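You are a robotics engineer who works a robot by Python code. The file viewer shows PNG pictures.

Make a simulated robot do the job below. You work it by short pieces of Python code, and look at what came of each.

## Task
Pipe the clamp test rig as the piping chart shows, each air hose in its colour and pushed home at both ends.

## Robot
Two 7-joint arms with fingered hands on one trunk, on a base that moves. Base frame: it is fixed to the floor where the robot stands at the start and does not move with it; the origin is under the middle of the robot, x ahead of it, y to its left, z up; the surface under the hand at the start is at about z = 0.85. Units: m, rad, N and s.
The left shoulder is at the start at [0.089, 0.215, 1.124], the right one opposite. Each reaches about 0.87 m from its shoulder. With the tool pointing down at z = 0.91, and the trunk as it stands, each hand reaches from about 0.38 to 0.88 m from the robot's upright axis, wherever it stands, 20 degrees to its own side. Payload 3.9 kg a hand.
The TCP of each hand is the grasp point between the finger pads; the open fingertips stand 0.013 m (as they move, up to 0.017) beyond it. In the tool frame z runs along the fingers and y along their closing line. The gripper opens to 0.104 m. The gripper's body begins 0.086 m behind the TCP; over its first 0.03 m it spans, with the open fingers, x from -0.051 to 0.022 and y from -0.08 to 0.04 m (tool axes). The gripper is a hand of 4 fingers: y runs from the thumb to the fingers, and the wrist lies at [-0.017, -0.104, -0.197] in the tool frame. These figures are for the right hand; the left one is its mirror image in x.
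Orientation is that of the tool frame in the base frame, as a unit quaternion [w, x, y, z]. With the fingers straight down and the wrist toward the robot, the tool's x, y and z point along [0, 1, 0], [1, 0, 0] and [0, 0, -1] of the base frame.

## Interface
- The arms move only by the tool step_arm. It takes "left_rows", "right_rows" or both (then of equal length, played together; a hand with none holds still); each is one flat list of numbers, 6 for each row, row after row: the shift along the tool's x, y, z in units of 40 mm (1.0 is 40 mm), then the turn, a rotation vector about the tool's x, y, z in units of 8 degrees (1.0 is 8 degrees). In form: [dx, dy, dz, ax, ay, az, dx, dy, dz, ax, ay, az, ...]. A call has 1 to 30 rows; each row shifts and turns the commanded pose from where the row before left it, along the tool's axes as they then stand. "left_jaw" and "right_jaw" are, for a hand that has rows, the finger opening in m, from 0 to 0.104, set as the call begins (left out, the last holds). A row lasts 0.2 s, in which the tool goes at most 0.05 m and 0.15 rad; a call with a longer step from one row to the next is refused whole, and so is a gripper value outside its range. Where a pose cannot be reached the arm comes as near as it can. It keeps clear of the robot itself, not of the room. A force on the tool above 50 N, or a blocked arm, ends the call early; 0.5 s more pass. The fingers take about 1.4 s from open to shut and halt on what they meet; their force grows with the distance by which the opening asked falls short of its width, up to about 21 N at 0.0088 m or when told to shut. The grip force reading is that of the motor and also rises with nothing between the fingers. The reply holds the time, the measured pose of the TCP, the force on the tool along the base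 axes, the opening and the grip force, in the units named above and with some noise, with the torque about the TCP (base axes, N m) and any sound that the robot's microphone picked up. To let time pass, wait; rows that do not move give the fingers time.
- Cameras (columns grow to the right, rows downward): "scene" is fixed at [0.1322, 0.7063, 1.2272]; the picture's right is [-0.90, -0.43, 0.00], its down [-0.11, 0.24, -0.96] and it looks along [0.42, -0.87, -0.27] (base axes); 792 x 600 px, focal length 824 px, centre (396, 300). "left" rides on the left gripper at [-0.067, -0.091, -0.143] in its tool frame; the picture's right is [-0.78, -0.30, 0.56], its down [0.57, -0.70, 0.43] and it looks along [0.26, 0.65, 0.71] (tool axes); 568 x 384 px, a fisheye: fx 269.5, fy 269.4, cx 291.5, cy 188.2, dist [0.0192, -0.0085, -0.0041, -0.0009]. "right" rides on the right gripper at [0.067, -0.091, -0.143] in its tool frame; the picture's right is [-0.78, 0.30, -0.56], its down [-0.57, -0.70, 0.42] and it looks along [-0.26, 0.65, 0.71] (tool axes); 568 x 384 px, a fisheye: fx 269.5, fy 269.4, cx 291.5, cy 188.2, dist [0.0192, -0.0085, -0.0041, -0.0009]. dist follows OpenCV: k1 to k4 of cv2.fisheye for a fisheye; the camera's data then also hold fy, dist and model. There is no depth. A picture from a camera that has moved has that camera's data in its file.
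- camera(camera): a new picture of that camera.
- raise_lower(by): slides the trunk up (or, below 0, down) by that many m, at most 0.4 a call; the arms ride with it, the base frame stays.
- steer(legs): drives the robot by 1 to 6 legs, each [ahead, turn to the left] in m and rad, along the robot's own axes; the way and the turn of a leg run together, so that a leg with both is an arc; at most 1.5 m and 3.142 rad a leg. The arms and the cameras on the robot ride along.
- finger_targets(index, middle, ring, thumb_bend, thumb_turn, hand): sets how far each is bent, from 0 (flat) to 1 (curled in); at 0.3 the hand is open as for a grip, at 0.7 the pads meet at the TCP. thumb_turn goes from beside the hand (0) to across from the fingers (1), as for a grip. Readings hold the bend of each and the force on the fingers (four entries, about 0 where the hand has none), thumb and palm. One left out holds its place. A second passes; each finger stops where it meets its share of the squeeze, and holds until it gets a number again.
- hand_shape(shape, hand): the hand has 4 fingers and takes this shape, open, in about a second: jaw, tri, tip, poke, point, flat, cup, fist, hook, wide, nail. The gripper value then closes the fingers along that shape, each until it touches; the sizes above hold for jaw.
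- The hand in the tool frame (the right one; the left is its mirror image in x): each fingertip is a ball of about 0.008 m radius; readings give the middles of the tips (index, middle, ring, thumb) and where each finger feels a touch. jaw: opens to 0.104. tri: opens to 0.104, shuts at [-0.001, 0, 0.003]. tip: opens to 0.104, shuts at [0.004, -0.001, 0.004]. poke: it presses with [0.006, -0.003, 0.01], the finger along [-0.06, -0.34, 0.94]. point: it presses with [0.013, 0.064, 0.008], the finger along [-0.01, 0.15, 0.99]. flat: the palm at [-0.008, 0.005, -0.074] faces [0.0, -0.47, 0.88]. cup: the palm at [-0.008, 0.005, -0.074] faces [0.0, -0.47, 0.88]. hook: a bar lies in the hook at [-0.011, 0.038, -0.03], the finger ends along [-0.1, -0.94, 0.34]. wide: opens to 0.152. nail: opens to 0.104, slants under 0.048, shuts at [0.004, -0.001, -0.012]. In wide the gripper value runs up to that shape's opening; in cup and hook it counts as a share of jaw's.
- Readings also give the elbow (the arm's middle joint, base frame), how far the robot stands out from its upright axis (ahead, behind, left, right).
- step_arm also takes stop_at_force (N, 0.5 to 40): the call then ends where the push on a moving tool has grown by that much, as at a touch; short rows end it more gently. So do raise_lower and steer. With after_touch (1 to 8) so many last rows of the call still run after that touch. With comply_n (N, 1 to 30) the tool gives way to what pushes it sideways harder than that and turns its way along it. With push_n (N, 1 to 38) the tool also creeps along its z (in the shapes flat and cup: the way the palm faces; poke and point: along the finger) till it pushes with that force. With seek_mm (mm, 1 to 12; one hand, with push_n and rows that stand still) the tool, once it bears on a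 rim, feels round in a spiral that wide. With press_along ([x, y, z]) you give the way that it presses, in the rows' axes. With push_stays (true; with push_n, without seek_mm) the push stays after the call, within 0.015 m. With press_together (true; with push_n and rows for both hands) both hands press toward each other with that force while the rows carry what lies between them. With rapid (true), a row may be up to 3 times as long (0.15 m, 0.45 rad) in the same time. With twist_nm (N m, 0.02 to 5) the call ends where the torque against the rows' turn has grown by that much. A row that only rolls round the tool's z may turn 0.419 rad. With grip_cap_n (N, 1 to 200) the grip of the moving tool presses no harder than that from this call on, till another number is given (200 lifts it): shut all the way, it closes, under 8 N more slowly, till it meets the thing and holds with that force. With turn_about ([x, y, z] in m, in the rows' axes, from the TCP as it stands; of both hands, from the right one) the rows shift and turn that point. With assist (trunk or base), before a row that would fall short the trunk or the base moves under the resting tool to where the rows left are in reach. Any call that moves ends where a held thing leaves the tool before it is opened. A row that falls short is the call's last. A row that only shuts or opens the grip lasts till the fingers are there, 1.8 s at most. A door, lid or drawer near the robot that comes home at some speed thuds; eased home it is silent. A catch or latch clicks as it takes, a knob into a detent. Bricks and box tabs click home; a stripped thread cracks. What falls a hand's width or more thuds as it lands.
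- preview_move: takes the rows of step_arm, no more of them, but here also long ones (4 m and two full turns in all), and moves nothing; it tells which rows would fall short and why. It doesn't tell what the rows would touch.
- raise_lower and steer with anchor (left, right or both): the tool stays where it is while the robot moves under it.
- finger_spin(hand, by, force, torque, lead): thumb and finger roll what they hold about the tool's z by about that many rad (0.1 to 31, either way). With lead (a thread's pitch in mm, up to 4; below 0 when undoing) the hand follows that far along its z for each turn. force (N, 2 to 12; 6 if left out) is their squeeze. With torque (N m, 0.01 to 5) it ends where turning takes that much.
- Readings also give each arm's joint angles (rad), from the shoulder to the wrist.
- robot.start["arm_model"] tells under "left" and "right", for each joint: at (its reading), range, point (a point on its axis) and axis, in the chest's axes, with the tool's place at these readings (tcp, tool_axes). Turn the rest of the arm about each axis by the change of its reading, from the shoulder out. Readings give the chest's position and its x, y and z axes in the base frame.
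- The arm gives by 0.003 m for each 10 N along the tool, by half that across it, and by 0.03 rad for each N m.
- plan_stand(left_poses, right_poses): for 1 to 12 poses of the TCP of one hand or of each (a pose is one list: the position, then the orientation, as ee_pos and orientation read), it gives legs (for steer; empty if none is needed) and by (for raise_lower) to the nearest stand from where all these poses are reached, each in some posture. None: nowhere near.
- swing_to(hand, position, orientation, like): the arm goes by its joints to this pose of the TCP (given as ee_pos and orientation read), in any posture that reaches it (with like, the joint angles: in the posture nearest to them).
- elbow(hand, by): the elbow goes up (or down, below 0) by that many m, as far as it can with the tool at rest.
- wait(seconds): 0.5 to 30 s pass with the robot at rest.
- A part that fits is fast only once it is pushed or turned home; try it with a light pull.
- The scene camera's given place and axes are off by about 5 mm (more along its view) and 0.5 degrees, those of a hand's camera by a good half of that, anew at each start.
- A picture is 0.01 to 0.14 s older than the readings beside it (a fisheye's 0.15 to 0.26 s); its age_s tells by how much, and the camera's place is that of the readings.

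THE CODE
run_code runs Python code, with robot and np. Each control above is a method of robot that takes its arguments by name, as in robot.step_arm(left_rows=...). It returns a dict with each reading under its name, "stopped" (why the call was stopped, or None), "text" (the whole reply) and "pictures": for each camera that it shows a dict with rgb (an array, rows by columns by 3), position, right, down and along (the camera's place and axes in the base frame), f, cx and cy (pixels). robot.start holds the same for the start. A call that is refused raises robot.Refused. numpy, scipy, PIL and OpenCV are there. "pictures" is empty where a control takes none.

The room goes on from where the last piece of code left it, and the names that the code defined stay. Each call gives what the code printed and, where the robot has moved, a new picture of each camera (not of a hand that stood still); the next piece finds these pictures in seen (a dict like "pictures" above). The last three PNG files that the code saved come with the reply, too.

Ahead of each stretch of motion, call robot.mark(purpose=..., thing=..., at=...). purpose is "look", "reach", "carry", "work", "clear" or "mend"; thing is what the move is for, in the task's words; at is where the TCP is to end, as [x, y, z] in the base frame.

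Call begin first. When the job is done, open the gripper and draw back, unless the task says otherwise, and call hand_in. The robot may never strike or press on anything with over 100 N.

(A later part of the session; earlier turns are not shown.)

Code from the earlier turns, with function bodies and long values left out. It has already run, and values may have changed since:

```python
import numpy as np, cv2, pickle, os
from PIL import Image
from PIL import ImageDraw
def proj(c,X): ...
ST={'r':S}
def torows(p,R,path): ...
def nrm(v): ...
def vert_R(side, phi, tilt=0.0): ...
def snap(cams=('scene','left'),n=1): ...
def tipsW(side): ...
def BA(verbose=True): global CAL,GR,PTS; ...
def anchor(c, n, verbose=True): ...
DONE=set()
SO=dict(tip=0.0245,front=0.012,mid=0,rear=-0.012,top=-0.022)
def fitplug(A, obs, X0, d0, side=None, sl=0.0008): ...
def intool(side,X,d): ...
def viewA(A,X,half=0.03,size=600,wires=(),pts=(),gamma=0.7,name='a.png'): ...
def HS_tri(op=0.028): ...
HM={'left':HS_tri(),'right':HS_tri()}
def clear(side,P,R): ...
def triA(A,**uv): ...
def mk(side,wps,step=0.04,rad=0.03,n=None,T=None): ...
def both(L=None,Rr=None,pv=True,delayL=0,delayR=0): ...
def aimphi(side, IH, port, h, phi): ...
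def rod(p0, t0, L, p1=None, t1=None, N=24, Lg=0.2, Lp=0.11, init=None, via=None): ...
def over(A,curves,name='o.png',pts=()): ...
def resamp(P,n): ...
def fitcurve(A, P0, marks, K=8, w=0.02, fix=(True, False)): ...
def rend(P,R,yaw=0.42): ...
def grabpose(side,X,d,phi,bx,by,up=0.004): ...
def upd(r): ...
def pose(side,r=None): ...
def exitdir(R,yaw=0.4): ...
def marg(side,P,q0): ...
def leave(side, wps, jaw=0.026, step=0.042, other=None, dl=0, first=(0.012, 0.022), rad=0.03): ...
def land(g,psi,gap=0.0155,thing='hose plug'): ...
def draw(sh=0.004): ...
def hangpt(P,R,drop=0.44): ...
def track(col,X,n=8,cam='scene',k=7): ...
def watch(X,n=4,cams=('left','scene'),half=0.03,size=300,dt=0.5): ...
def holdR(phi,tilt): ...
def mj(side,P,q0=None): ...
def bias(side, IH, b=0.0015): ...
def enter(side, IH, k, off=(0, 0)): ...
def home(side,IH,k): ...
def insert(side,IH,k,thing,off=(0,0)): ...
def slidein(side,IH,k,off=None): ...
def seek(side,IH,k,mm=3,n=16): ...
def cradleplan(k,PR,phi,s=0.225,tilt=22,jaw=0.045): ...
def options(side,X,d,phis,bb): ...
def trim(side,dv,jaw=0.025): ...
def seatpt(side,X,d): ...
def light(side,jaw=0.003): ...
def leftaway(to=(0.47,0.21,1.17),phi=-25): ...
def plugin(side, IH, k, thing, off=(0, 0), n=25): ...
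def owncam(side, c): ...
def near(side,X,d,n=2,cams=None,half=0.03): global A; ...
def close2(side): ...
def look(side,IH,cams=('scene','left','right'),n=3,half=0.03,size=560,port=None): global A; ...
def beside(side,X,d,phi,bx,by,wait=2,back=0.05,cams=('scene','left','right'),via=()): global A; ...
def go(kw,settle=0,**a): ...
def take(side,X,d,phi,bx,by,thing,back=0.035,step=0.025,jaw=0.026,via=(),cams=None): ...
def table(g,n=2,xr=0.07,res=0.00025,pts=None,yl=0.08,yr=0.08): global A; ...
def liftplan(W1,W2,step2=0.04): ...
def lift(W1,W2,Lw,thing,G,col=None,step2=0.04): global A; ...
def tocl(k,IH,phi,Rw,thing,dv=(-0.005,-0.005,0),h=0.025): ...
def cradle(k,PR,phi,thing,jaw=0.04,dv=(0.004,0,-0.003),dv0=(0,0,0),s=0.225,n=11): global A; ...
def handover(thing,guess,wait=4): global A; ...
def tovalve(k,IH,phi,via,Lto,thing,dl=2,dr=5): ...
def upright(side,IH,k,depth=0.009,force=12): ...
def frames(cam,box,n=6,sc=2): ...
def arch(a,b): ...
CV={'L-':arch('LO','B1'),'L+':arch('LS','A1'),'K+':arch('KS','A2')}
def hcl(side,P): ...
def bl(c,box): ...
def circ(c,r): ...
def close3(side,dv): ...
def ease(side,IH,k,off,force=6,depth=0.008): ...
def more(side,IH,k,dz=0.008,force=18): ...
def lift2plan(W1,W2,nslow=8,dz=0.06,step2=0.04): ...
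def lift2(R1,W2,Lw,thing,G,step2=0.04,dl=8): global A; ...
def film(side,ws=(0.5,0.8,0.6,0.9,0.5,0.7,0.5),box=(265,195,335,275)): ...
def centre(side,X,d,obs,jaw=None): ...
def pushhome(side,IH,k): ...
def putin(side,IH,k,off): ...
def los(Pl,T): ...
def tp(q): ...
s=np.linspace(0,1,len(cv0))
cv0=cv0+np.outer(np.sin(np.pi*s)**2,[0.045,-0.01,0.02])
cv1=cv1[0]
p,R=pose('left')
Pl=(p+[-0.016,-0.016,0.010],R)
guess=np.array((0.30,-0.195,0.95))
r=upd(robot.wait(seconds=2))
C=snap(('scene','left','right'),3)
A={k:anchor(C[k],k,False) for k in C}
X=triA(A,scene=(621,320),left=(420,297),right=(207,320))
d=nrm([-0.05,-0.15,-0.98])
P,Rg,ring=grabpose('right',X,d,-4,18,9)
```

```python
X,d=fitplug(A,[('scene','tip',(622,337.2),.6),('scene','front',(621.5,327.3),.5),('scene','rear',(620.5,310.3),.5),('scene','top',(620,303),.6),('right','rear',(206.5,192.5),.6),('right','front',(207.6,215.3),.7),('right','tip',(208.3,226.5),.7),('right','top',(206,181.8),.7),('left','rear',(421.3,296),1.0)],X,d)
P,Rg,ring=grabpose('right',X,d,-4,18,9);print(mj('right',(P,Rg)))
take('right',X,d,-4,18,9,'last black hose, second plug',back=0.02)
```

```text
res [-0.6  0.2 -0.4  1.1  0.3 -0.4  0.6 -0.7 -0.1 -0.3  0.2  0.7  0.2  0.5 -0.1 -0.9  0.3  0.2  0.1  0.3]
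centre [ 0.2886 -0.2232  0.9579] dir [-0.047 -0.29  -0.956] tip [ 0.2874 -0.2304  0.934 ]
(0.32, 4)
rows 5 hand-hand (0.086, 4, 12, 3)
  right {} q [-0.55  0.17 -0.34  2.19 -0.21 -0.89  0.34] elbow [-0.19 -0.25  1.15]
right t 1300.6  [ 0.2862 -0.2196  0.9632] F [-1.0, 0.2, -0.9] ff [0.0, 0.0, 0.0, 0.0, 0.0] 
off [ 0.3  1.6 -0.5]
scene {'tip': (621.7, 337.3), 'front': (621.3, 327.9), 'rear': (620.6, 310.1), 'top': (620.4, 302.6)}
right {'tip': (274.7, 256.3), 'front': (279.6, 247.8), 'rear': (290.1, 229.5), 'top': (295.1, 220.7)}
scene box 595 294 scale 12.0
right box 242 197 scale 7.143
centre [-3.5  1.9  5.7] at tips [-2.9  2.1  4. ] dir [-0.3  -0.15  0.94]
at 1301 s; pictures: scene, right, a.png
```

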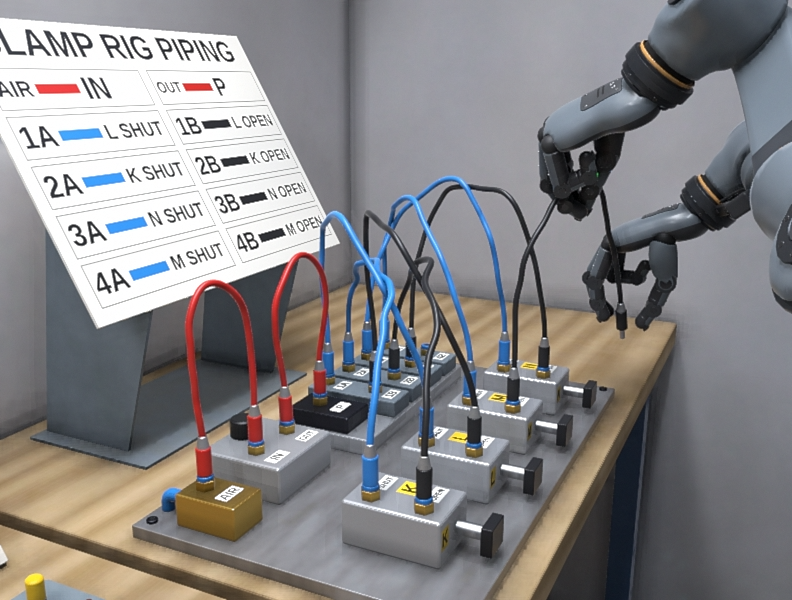

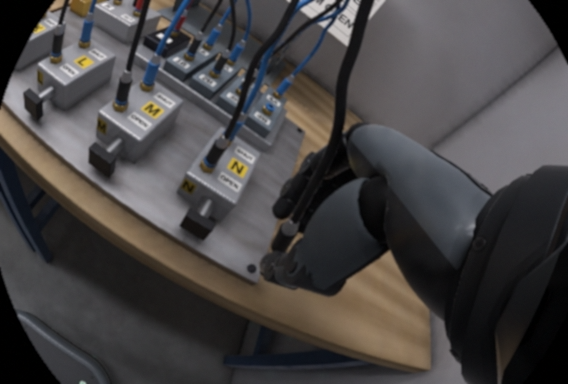

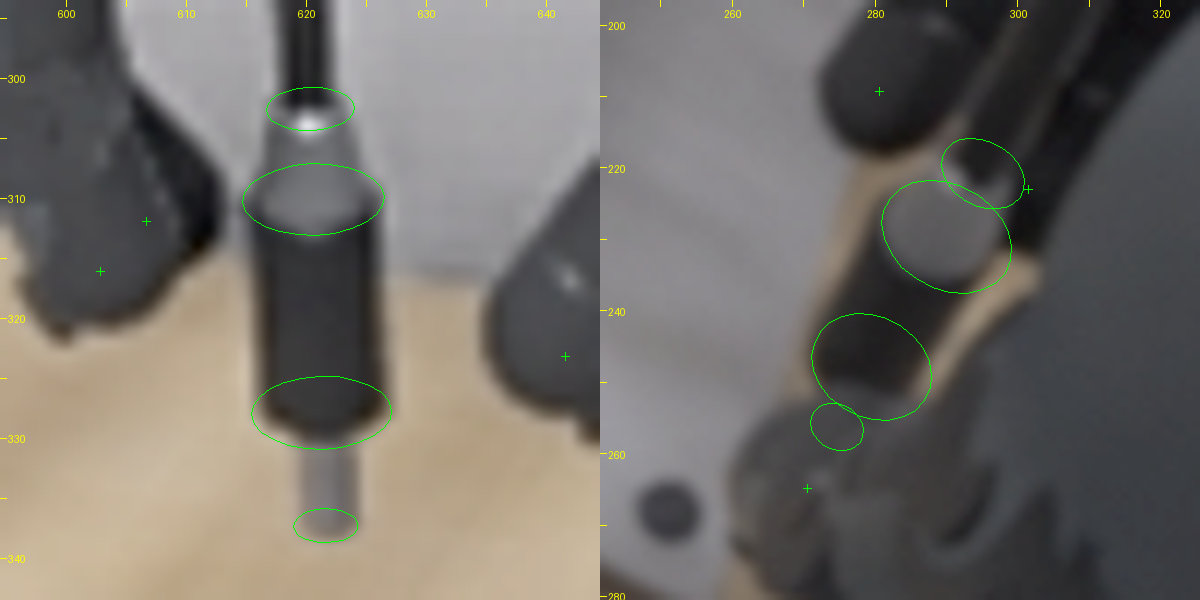

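```python
print(close3('right',(-0.0006,0,-0.0003)));near('right',X,d,n=4,cams=('scene','left','right'))
```

```text
light t 1302.8 0.007 [2.7, 3.4, 0.0, 0.0, 6.0, 0.0] [[0.0079, 0.0095, 0.0032], [-0.0108, 0.0098, 0.0024], [-0.0296, -0.006, -0.0635], [0.0007, -0.011, 0.0023]]
t 1303.5 grip [9.2, 13.3, 0.0, 0.1, 16.7, 0.0] [[0.0072, 0.0072, 0.0027], [-0.0104, 0.0102, 0.0043], [-0.0296, -0.0043, -0.0644], [0.001, -0.0093, 0.0021]]
True
scene {'tip': (621.7, 337.3), 'front': (621.3, 327.9), 'rear': (620.6, 310.1), 'top': (620.4, 302.6)}
left {'tip': (424.4, 302.3), 'front': (423.5, 300.3), 'rear': (421.7, 296.1), 'top': (420.9, 294.2)}
right {'tip': (274.7, 256.3), 'front': (279.6, 247.8), 'rear': (290.1, 229.5), 'top': (295.1, 220.8)}
scene box 595 294 scale 12.0
left box 397 273 scale 12.0
right box 242 197 scale 7.143
centre [-3.5  1.9  5.8] at tips [-2.9  2.2  4. ] dir [-0.3  -0.15  0.94]
at 1304 s; pictures: scene, right, a.png
```

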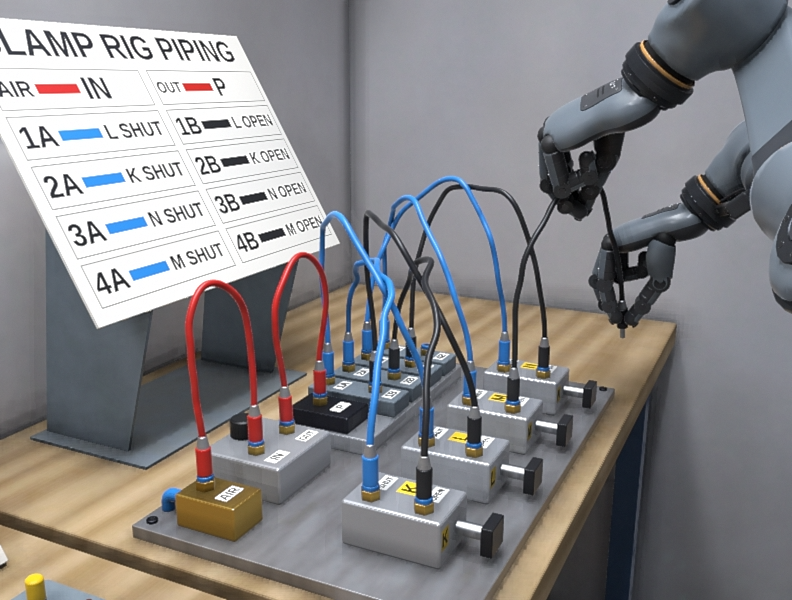

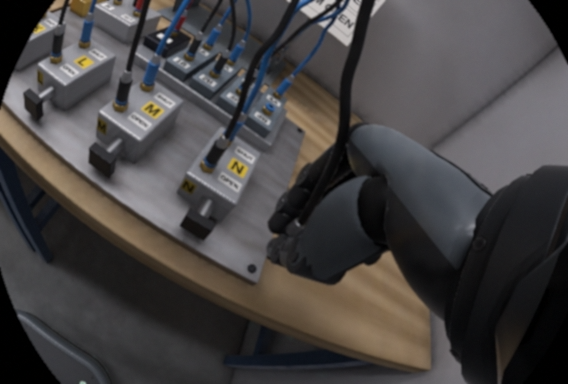

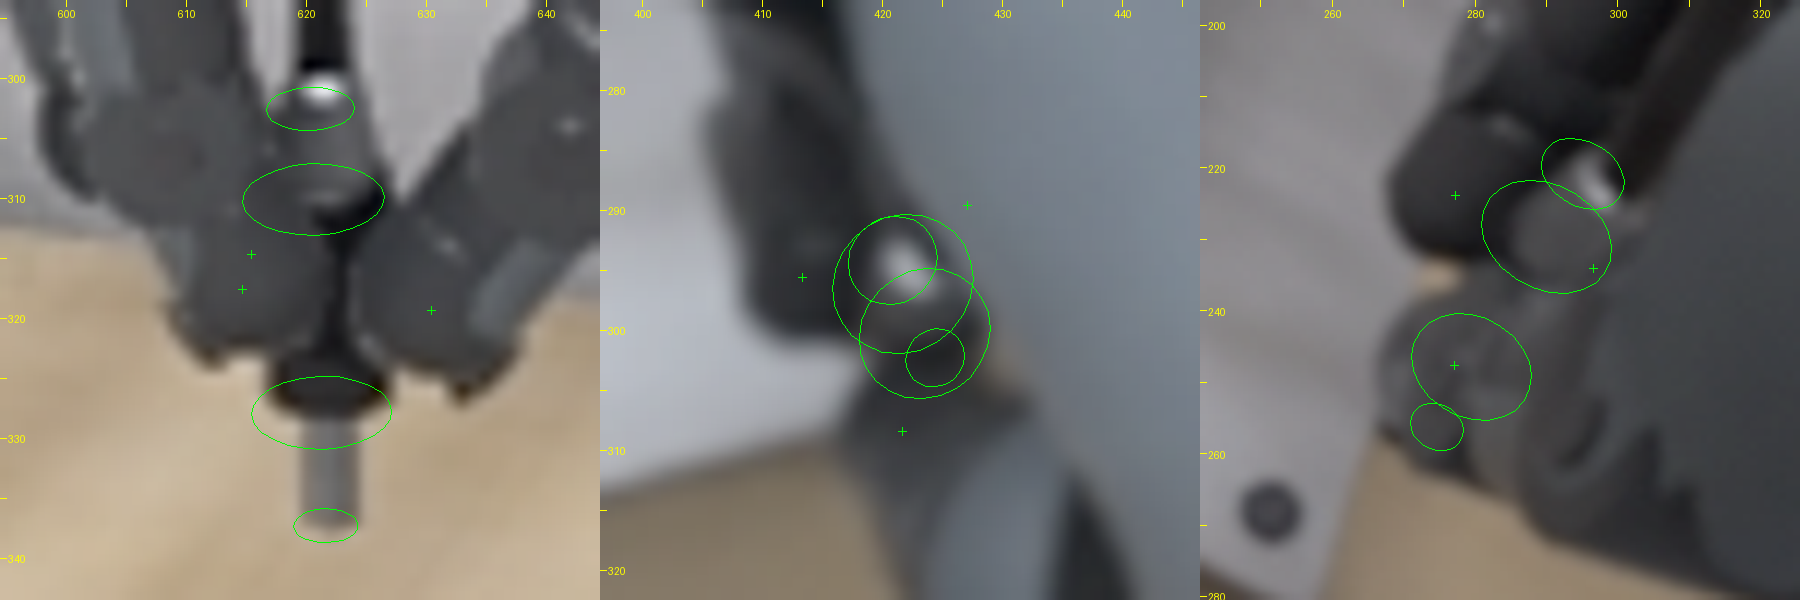

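```python
X,d=fitplug(A,[('scene','tip',(622,336.3),.6),('scene','front',(621.9,326),.6),('scene','top',(621.3,300.4),.6),('right','rear',(292.5,229.3),.8),('right','top',(299,221),.8),('left','top',(422.2,294),1.0)],X,d,side='right',sl=0.002)
IHR=intool('right',X,d);print(IHR)
C=snap(('scene','left','right'),3);A={k:anchor(C[k],k,False) for k in C}
CV['N+']=fitcurve(A,CV['N+'],{'scene':np.array([(502,310),(496,260),(486,220),(470,190),(452,178),(430,188),(410,200)]),'left':np.array([(333,225),(318,195),(311,160),(308,120),(311,95)])},fix=(True,True))[0]
over(A,[CV['N+'],CV['N-'],CV['M+']]);print(np.round(CV['N+'][::3],3).tolist())
SKIP={'B4'}
IHt=(IHR[0],nrm([-0.13,IHR[1][1],0.97]))
for phi in (10,20,30,40):
    Pi=aimphi('right',IHt,PTS['B4'],-0.014,phi);print(phi,{k:v for k,v in clear('right',*Pi).items() if v[0]<0.03},mj('right',Pi),{k:v for k,v in hcl('right',Pi).items() if v<0.06},np.round(Pi[0]+Pi[1]@[0.067,-0.091,-0.143],3))
top=PTS['MO']+[0,0,0.033]
for e in [(0.33,-0.245,1.04),(0.39,-0.255,1.07),(0.45,-0.235,1.05),(0.489,-0.184,0.992),(0.509,-0.172,0.943)]:
    cv=rod(top,[0,0,1],0.42,np.array(e),[0,0,-1],Lg=0.13)
    print(e,np.round(cv[12],3),round(cv[:,2].max(),3),{k:round(float(np.linalg.norm(resamp(cv,80)[0][:,None]-resamp(CV[k],80)[0][None],axis=2).min()),3) for k in ('N-','N+','M+')})
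```

```text
res [ 0.  -0.2 -0.1  0.7  0.2 -0.4  0.2 -0.1 -0.4 -0.3  0.4 -0.  -0.   0.7 -0.2 -0.  -0.1]
in tool: centre [-3.3  1.4  3.4] dir [-0.247 -0.145  0.958]
centre [ 0.2879 -0.223   0.9602] dir [-0.043 -0.232 -0.972] tip [ 0.2868 -0.2288  0.9359]
(array([-0.0033,  0.0014,  0.0034]), array([-0.2466, -0.1449,  0.9582]))
[[0.403, -0.148, 0.947], [0.405, -0.135, 0.997], [0.414, -0.131, 1.049], [0.435, -0.135, 1.096], [0.479, -0.148, 1.114], [0.523, -0.152, 1.088], [0.549, -0.145, 1.044], [0.561, -0.136, 0.994], [0.567, -0.127, 0.943]]
10 {'blocks': (0.014, 12), 'ports': (0.017, 5)} (0.66, 2) {'N+': 0.015, 'N-': -0.003, 'M+': 0.013} [ 0.388 -0.142  1.06 ]
20 {'blocks': (0.014, 12), 'ports': (0.016, 5)} (0.78, 2) {'N+': 0.024, 'N-': 0.007, 'M+': 0.012} [ 0.385 -0.164  1.06 ]
30 {'blocks': (0.014, 12), 'ports': (0.012, 1)} (0.89, 2) {'N+': 0.025, 'N-': 0.006, 'M+': 0.013} [ 0.385 -0.186  1.06 ]
40 {'blocks': (0.014, 12), 'ports': (0.009, 1)} (0.96, 2) {'K-': 0.059, 'N+': 0.025, 'N-': 0.005, 'M+': 0.011} [ 0.389 -0.207  1.06 ]
(0.33, -0.245, 1.04) [ 0.349 -0.103  1.135] 1.147 {'N-': 0.066, 'N+': 0.099, 'M+': 0.046}
(0.39, -0.255, 1.07) [ 0.367 -0.103  1.138] 1.16 {'N-': 0.057, 'N+': 0.086, 'M+': 0.046}
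(0.45, -0.235, 1.05) [ 0.386 -0.101  1.135] 1.15 {'N-': 0.043, 'N+': 0.057, 'M+': 0.046}
(0.489, -0.184, 0.992) [ 0.408 -0.095  1.125] 1.127 {'N-': 0.005, 'N+': 0.005, 'M+': 0.046}
(0.509, -0.172, 0.943) [ 0.435 -0.107  1.102] 1.102 {'N-': 0.015, 'N+': 0.019, 'M+': 0.046}
at 1304 s; pictures: none, as the robot has not moved
```

View /workdir/runs/start0/o.png

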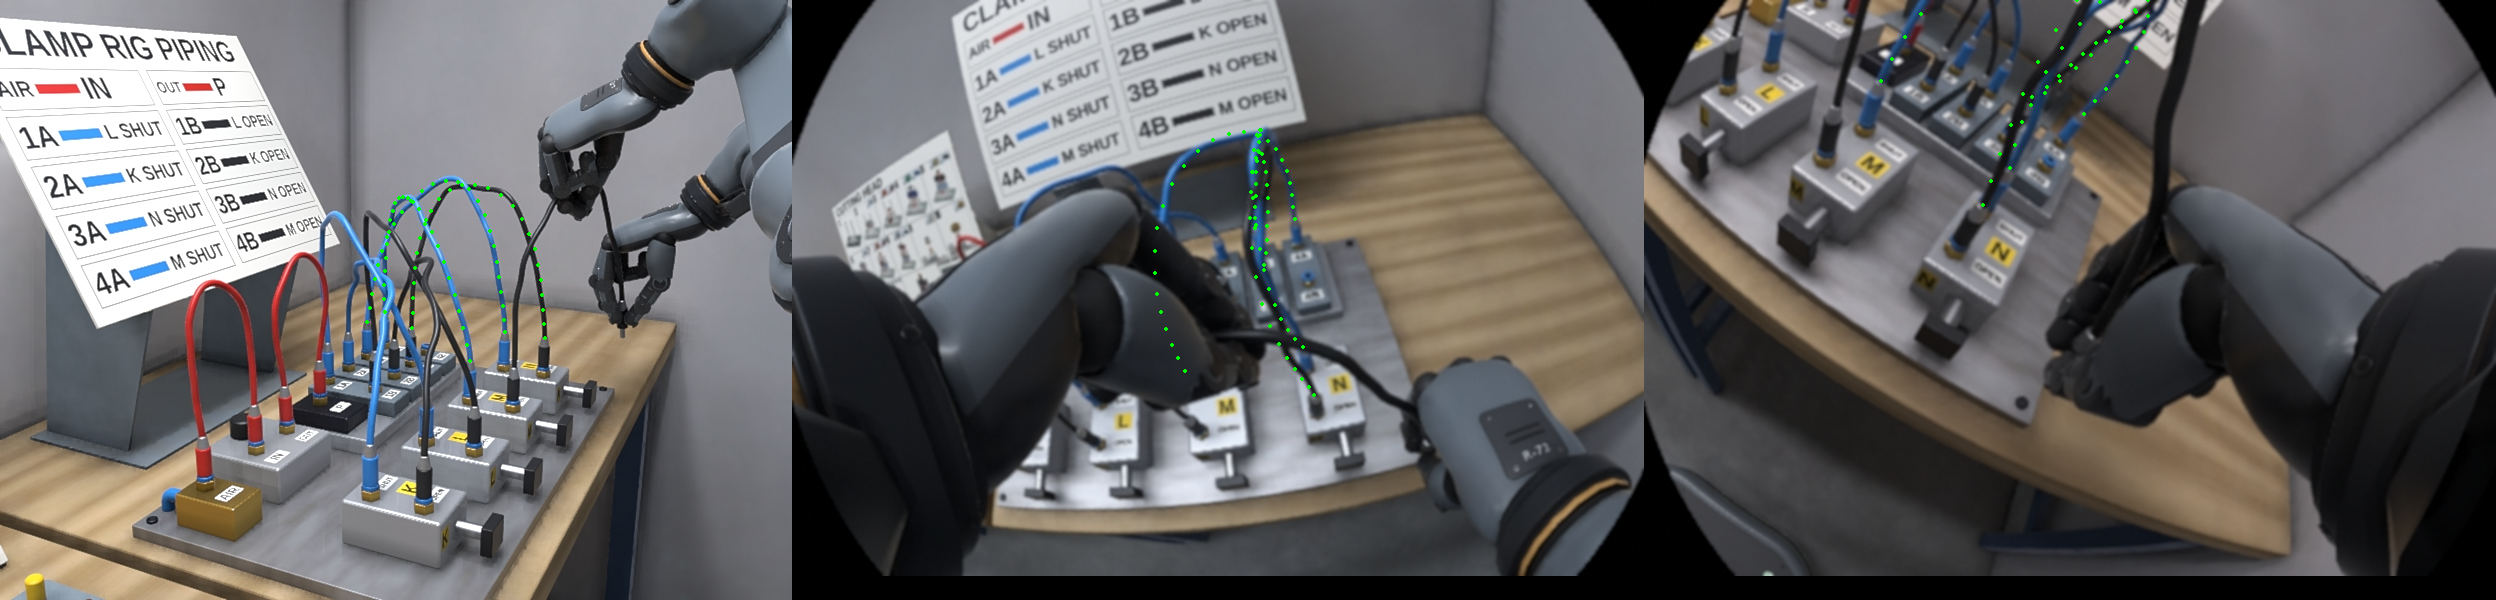

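```python
IHR=(IHR[0],nrm([-0.18,IHR[1][1],0.97]))
via=[aimphi('right',IHR,(0.33,-0.25,0.91),0.08,2),aimphi('right',IHR,(0.40,-0.255,0.91),0.11,12),aimphi('right',IHR,(0.455,-0.23,0.91),0.085,22)]
R_=mk('right',list(via)+[aimphi('right',IHR,PTS['B4']+[-0.02,-0.012,0],0.035,26),aimphi('right',IHR,PTS['B4'],0.004,26)],step=0.03,rad=0.03)
print(len(R_),[min(hcl('right',a).values()) for a in R_]);print([min((v[0],k) for k,v in clear('right',*a).items()) for a in R_[::2]])
L_=leftaway((0.35,0.02,1.22),-10);kw=both(L_,R_,delayL=2,delayR=4);assert ST['ok'] and len(R_)+4<=27
X,d=tovalve('B4',IHR,26,via,((0.35,0.02,1.22),-10),'last black hose to 4B',dl=2,dr=4)
```

```text
13 [0.071, 0.077, 0.087, 0.094, 0.099, 0.09, 0.073, 0.056, 0.037, 0.02, 0.008, 0.009, 0.009]
[(0.064, 'blocks'), (0.092, 'ports'), (0.115, 'ports'), (0.11, 'ports'), (0.086, 'ports'), (0.037, 'ports'), (0.017, 'ports')]
rows 17 hand-hand (0.078, 0, 12, 17)
  left {} q [ 0.47  0.47 -0.6   2.37  0.44 -1.72  0.99] elbow [0.11 0.33 1.18]
  right {} q [ 0.3   0.44 -0.37  1.45  0.8  -0.81 -0.15] elbow [ 0.07 -0.33  1.16]
rows 17 hand-hand (0.078, 0, 12, 17)
  left {} q [ 0.47  0.47 -0.6   2.37  0.44 -1.72  0.99] elbow [0.11 0.33 1.18]
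  right {} q [ 0.3   0.44 -0.37  1.45  0.8  -0.81 -0.15] elbow [ 0.07 -0.33  1.16]
  n 8 margin 0.14 row 7 joint 4 end q [ 0.46  0.47 -0.6   2.37  0.44 -1.72  0.99] elbow [0.11 0.33 1.18]
left t 1308.5  [0.3518 0.0212 1.2192] F [0.6, -0.4, 0.9] ff [0.0, 0.1, 0.1, 0.0, 0.1] 
right t 1308.5  [ 0.5053 -0.1724  0.9446] F [0.2, -0.6, -0.1] ff [10.5, 14.9, 0.0, 0.0, 17.9] 
scene {'tip': (426.9, 339.3), 'front': (427.0, 329.1), 'rear': (427.3, 310.1), 'top': (427.5, 302.1)} port [426.3 344.1]
left {'tip': (387.7, 186.7), 'front': (387.4, 183.0), 'rear': (386.6, 175.8), 'top': (386.3, 172.7)} port [387.3 188.7]
right {'tip': (271.8, 254.9), 'front': (278.7, 247.2), 'rear': (293.4, 230.5), 'top': (300.3, 222.6)} port [267.5 256.6]
scene box 403 301 scale 11.667
left box 373 167 scale 20.0
right box 239 203 scale 6.829
tip off [ 0.  -1.6  5.8] [[0.0072, 0.0072, 0.0027], [-0.0107, 0.011, 0.0037], [-0.0296, -0.0043, -0.0644], [0.0003, -0.0092, 0.0021]]
at 1309 s; pictures: scene, right, left, a.png
```

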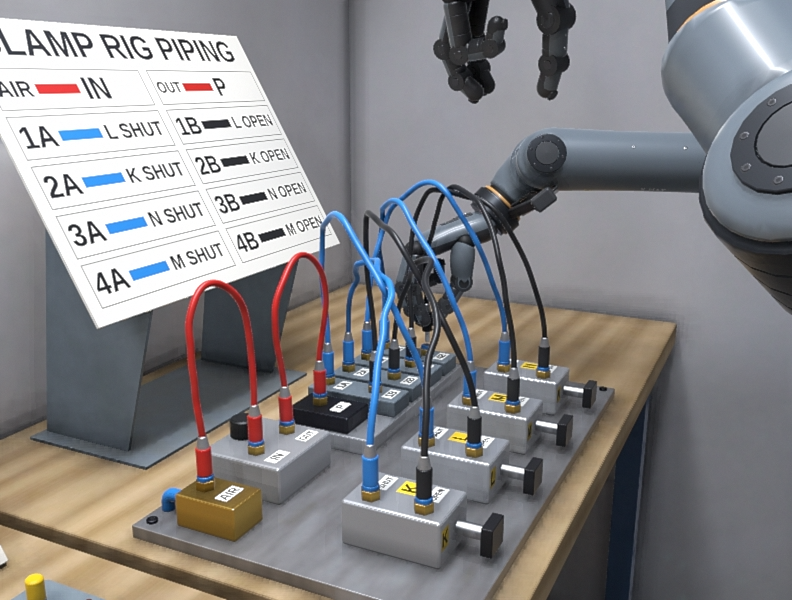

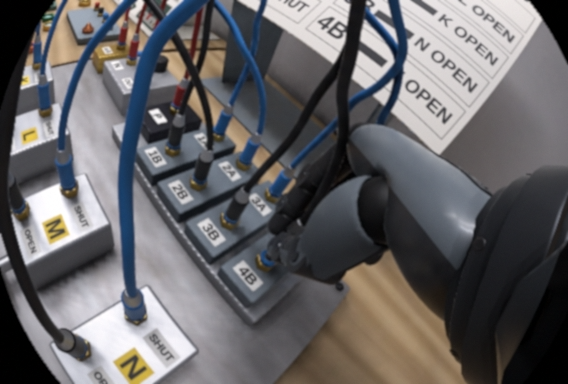

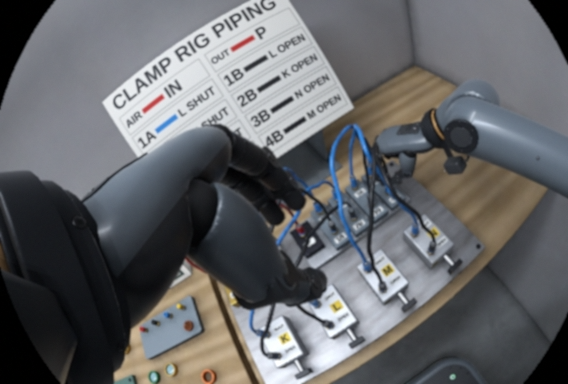

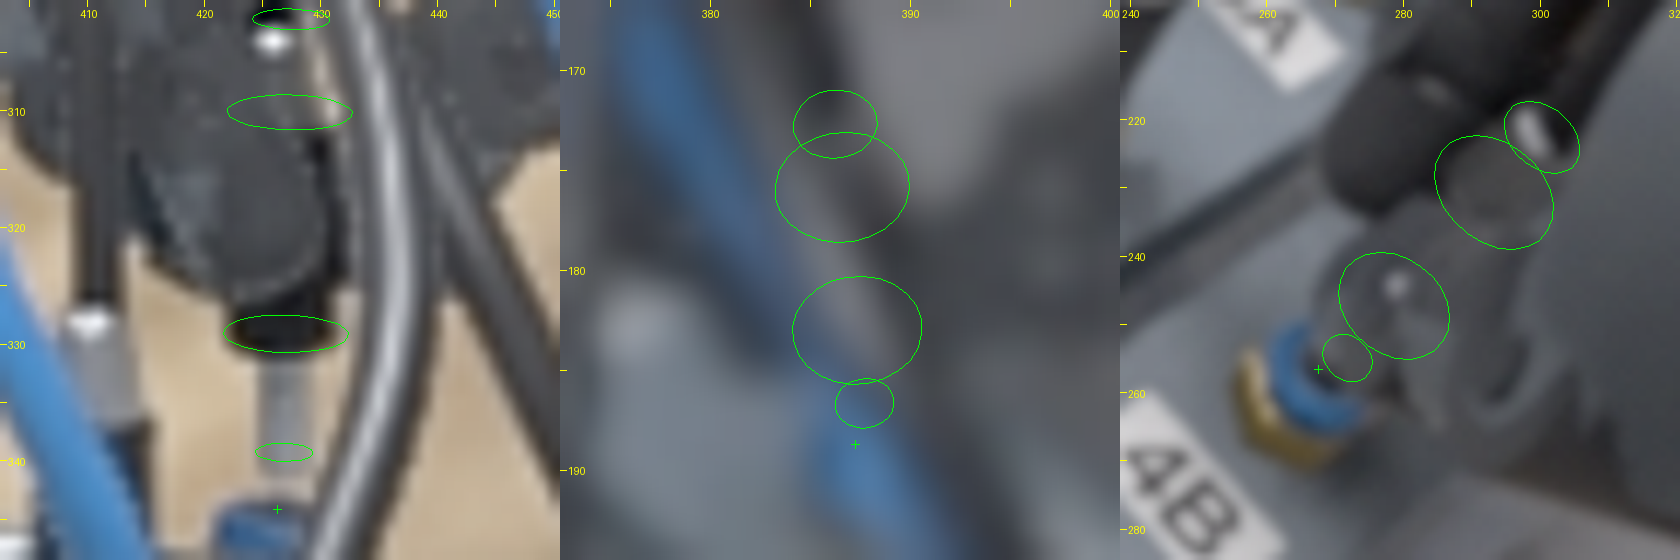

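```python
C=snap(('scene','left','right'),10);A={k:anchor(C[k],k,False) for k in C}
viewA({k:A[k] for k in ('scene','right')},PTS['B4']+[0,0,0.022],0.031,850,gamma=0.5)
for k in ('B3','B4'): print(k,np.round(proj(A['right'],PTS[k])[0],1),np.round(proj(A['scene'],PTS[k])[0],1))
```

```text
scene box 401 301 scale 17.0
right box 237 201 scale 10.119
B3 [230.3 214.1] [410.5 355.2]
B4 [267.5 256.6] [426.3 344.1]
at 1309 s; pictures: a.png
```

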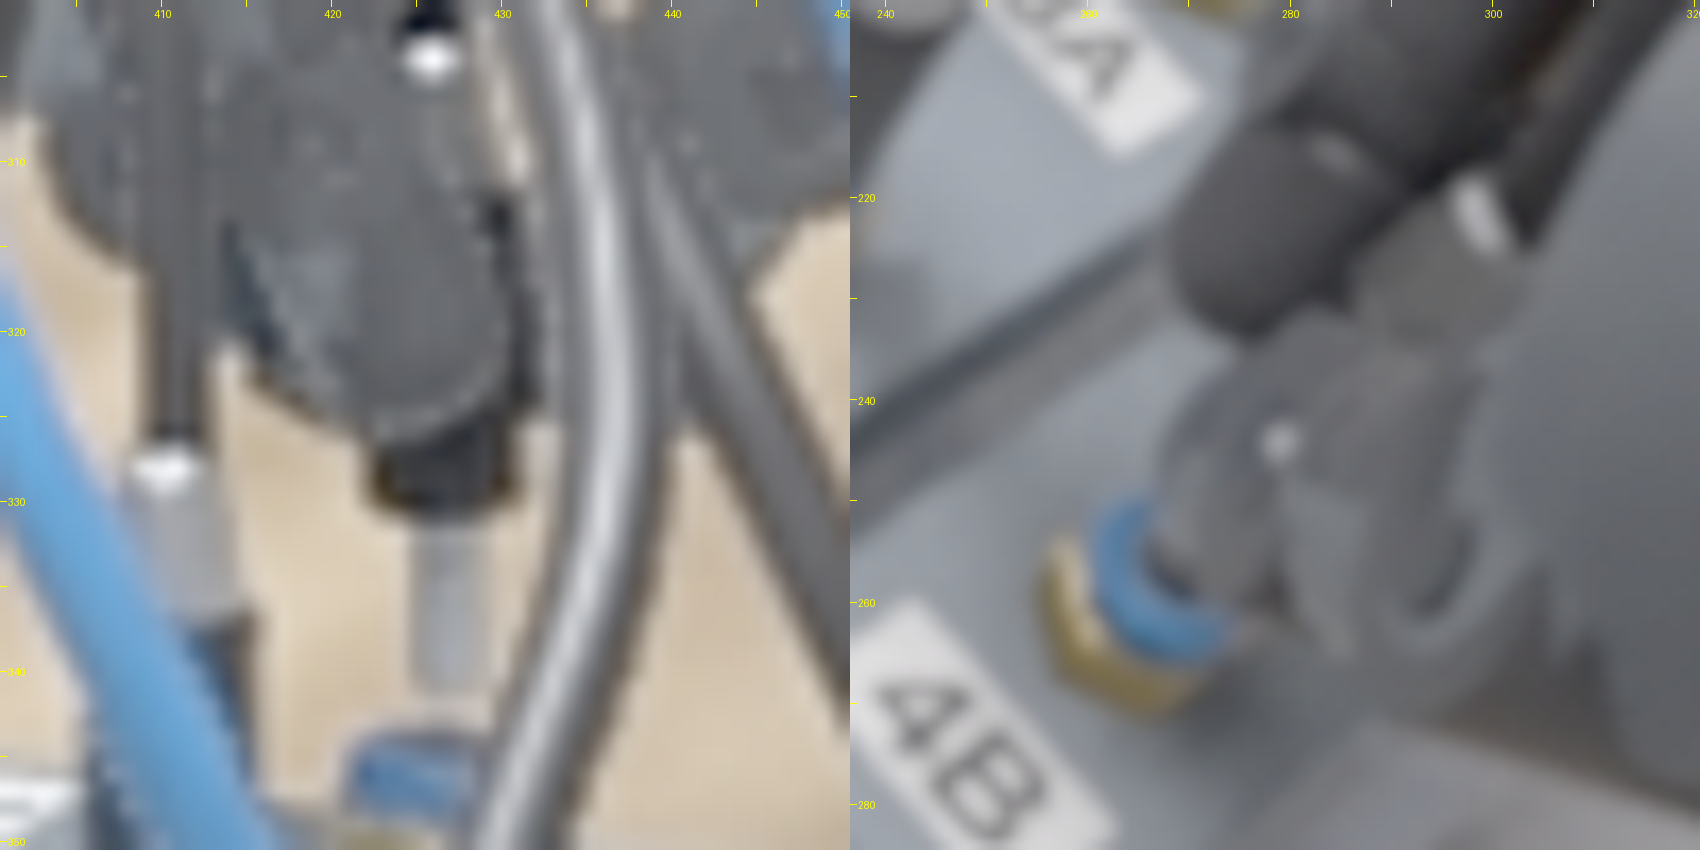

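```python
X,d=fitplug(A,[('scene','tip',(427,340.5),.5),('scene','front',(426.6,330),.5),('scene','top',(425.8,303.3),.6),('right','rear',(293.6,228.5),.7),('right','top',(300.6,220.5),.7)],X,d,side='right',sl=0.002)
IHR=intool('right',X,d);o=(X+d*0.025-PTS['B4']);print(IHR,o*1000)
assert np.linalg.norm(o[:2])<0.0035 and d[2]<-0.995
robot.mark(purpose='work',thing='last black hose into 4B',at=[float(v) for v in pose('right')[0]-[0,0,0.019]])
h=putin('right',IHR,'B4',o[:2]);print(h)
X,d=look('right',IHR,cams=('scene','right'),port='B4',n=4,size=700)
```

```text
res [-0.  -0.3 -0.1  0.1 -0.6 -0.8 -0.8  0.5  0.1  0.2 -0.8  0.   0.1 -0.1  0. ]
in tool: centre [-2.7  2.6  4.5] dir [-0.136 -0.199  0.971]
centre [ 0.5097 -0.1723  0.9401] dir [-0.066  0.012 -0.998] tip [ 0.5081 -0.172   0.9151]
(array([-0.0027,  0.0026,  0.0045]), array([-0.1358, -0.1987,  0.9706])) [-0.9174  0.0639  5.0146]
ease 1309.6 None [-0.4 -0.4 -2.1] -1.7 [-0.6, 0.8, 2.3] [10.8, 15.0, 0.0, 0.1, 18.4, 0.0]
None [  0.4   1.5 -14.7] [-2.3, -2.7, 18.7] [12.1, 18.5, 0.0, 0.1, 23.5, 0.0] snap
snap
scene {'tip': (425.3, 355.9), 'front': (425.6, 345.8), 'rear': (426.2, 327.0), 'top': (426.5, 319.1)} port [426.3 344.1]
right {'tip': (270.6, 253.6), 'front': (278.4, 245.4), 'rear': (294.8, 227.9), 'top': (302.5, 219.7)} port [280.7 245.8]
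scene box 401 318 scale 14.583
right box 239 201 scale 8.537
tip off [  0.4   1.5 -14.7] [[0.0068, 0.006, 0.0035], [-0.0107, 0.011, 0.0037], [-0.0296, -0.0043, -0.0644], [0.0003, -0.0074, 0.0007]]
at 1312 s; pictures: scene, right, left, a.png
```

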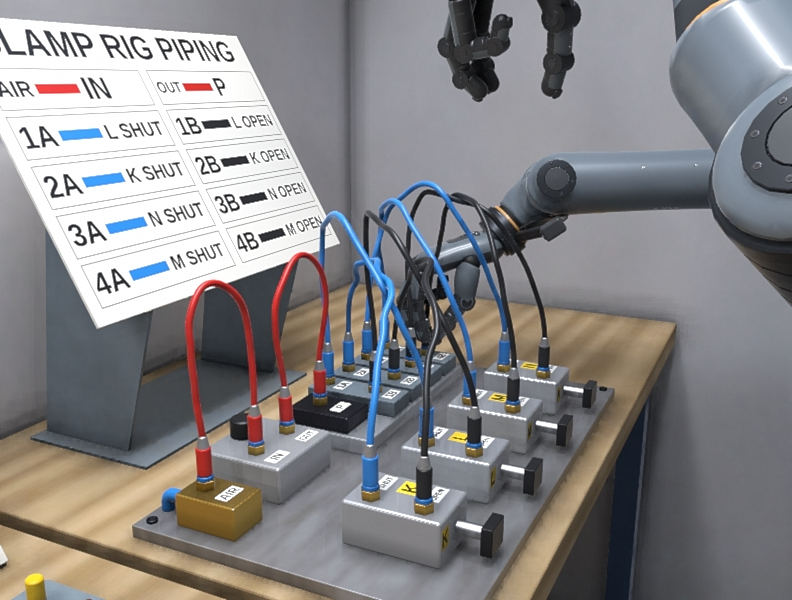

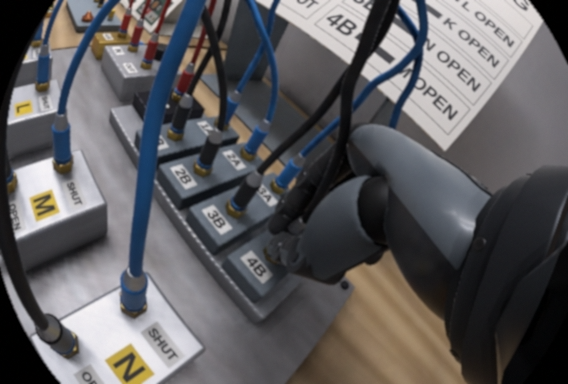

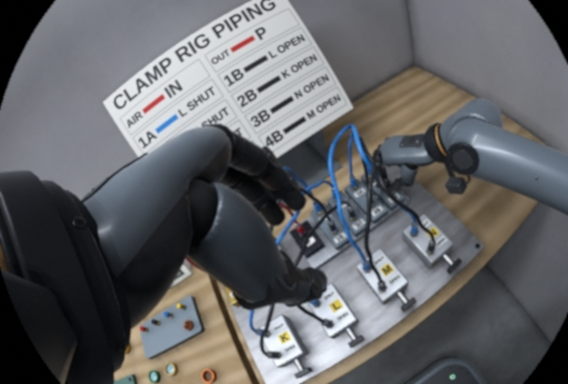

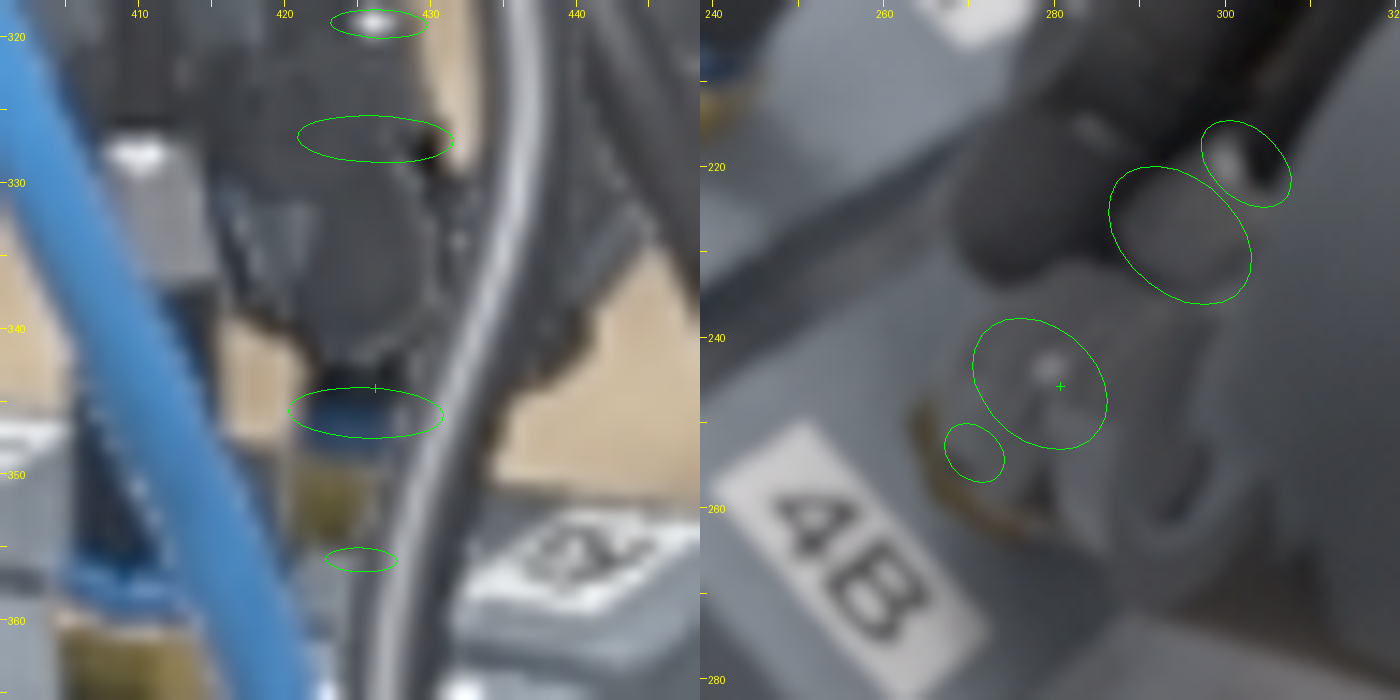

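```python
SKIP={'B4'};p,R=pose('right');print(sorted(DONE),len(DONE))
end=(p+[-0.035,-0.17,0.085],vert_R('right',np.radians(30),np.radians(12)))
wps=[(p+[0.008,-0.07,0.04],R),end]
kw=leave('right',wps,jaw=0.028,step=0.03,first=(0.015,0.018));assert ST['ok']
ring=nrm(R[:,0]*[1,1,0])*-1
m=mk('right',[(p+0.015*ring+[0,0,0.018],R)]+wps,step=0.03,rad=0.03);print([min(hcl('right',a).items(),key=lambda t:t[1]) for a in m]);SKIP=set();print([clear('right',*a)['ports'] for a in m],mj('right',end))
robot.mark(purpose='clear',thing='last black hose at 4B',at=[float(v) for v in end[0]])
r=go(kw,right_jaw=0.028);print(r['stopped'],r.get('heard'),r['right_force'])
```

```text
['A1', 'A2', 'A3', 'A4', 'AIR', 'B1', 'B2', 'B3', 'B4', 'IN', 'KO', 'KS', 'LO', 'LS', 'MO', 'MS', 'NO', 'NS', 'OUT', 'P'] 20
rows 11 hand-hand (0.224, 2, 0, 22)
  right {'blocks': (0.011, 0, 12), 'ports': (0.007, 2, 5)} q [ 0.31  0.79 -0.2   1.46  1.26 -1.12 -0.39] elbow [ 0.06 -0.42  1.22]
[('M+', 0.008), ('M+', 0.012), ('M+', 0.022), ('M+', 0.043), ('M+', 0.068), ('M+', 0.092), ('M+', 0.117), ('M+', 0.136), ('M+', 0.144)]
[(0.004, 0), (0.002, 0), (0.022, 0), (0.046, 0), (0.07, 0), (0.095, 0), (0.12, 1), (0.139, 1), (0.147, 1)] (0.9, 6)
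right t 1314.4  [ 0.4718 -0.3419  1.0106] F [-0.8, 0.2, -0.4] ff [0.1, 0.0, 0.1, 0.1, 0.0] 
None None [-0.8, 0.2, -0.4]
at 1314 s; pictures: scene, right, left
```

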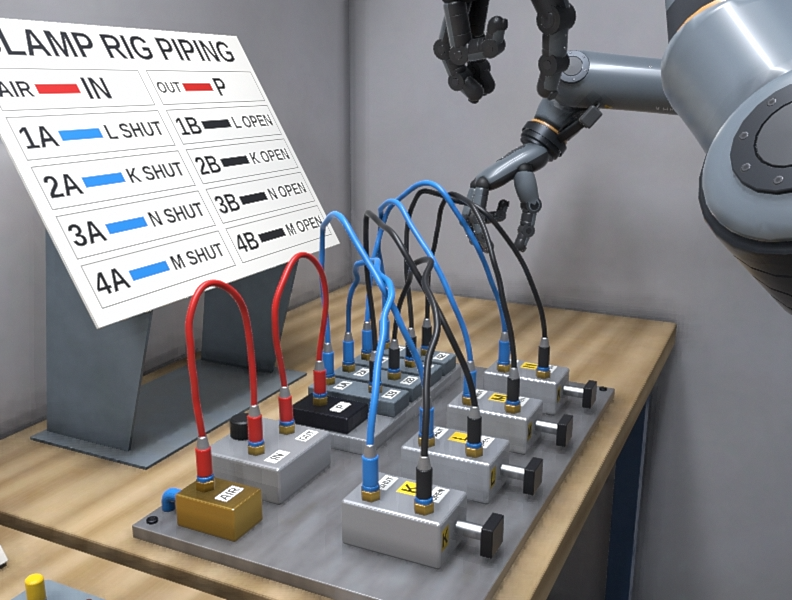

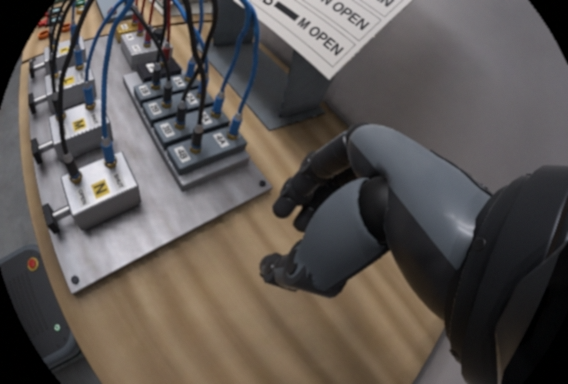

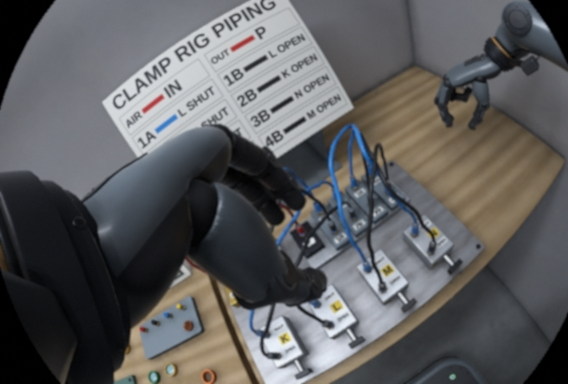

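```python
C=snap(('scene','left','right'),14);A={k:anchor(C[k],k,False) for k in C};print(SO)
def tile(c,k,W=190,H=400,hh=0.028):
    q=proj(c,PTS[k]+[0,0,0.014])[0];D=np.linalg.norm(PTS[k]-c['position']);s=hh*c['f']/D;w=s*W/H
    box=(q[0]+.5-w,q[1]+.5-s,q[0]+.5+w,q[1]+.5+s);im=Image.fromarray((255*(c['rgb']/255.)**0.65).astype(np.uint8)).transform((W,H),Image.EXTENT,box,Image.BICUBIC);dr=ImageDraw.Draw(im);sc=H/(2*s)
    for z in (0,0.0217,0.031):
        u=(proj(c,PTS[k]+[0,0,z])[0]+.5-box[:2])*sc
        dr.line([(0,u[1]),(28,u[1])],fill=(0,255,0));dr.line([(W-28,u[1]),(W,u[1])],fill=(0,255,0))
    dr.text((4,4),k,fill=(255,255,0));return im
r1=['AIR','IN','OUT','P','KS','KO','LS','LO','MS','MO'];r2=['NS','NO','A1','A2','A3','A4','B1','B2','B3','B4']
M=Image.new('RGB',(1900,800))
for j,row in enumerate((r1,r2)):
    for i,k in enumerate(row): M.paste(tile(A['scene'],k),(190*i,400*j))
M.save('a.png')
im=Image.fromarray((255*(A['right']['rgb']/255.)**0.7).astype(np.uint8)).crop((40,10,270,200)).resize((1380,1140),Image.BICUBIC);dr=ImageDraw.Draw(im)
for k in r1+r2:
    for z in (0,0.031):
        u=(proj(A['right'],PTS[k]+[0,0,z])[0]+.5-[40,10])*6;dr.ellipse([u[0]-2,u[1]-2,u[0]+2,u[1]+2],fill=(0,255,0))
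im.save('b.png')
Image.fromarray(A['scene']['rgb']).crop((150,160,630,560)).resize((1440,1200),Image.BICUBIC).save('c.png')
```

```text
{'tip': 0.025, 'front': 0.012, 'mid': 0, 'rear': -0.012, 'top': -0.022}
at 1314 s; pictures: a.png, b.png, c.png
```

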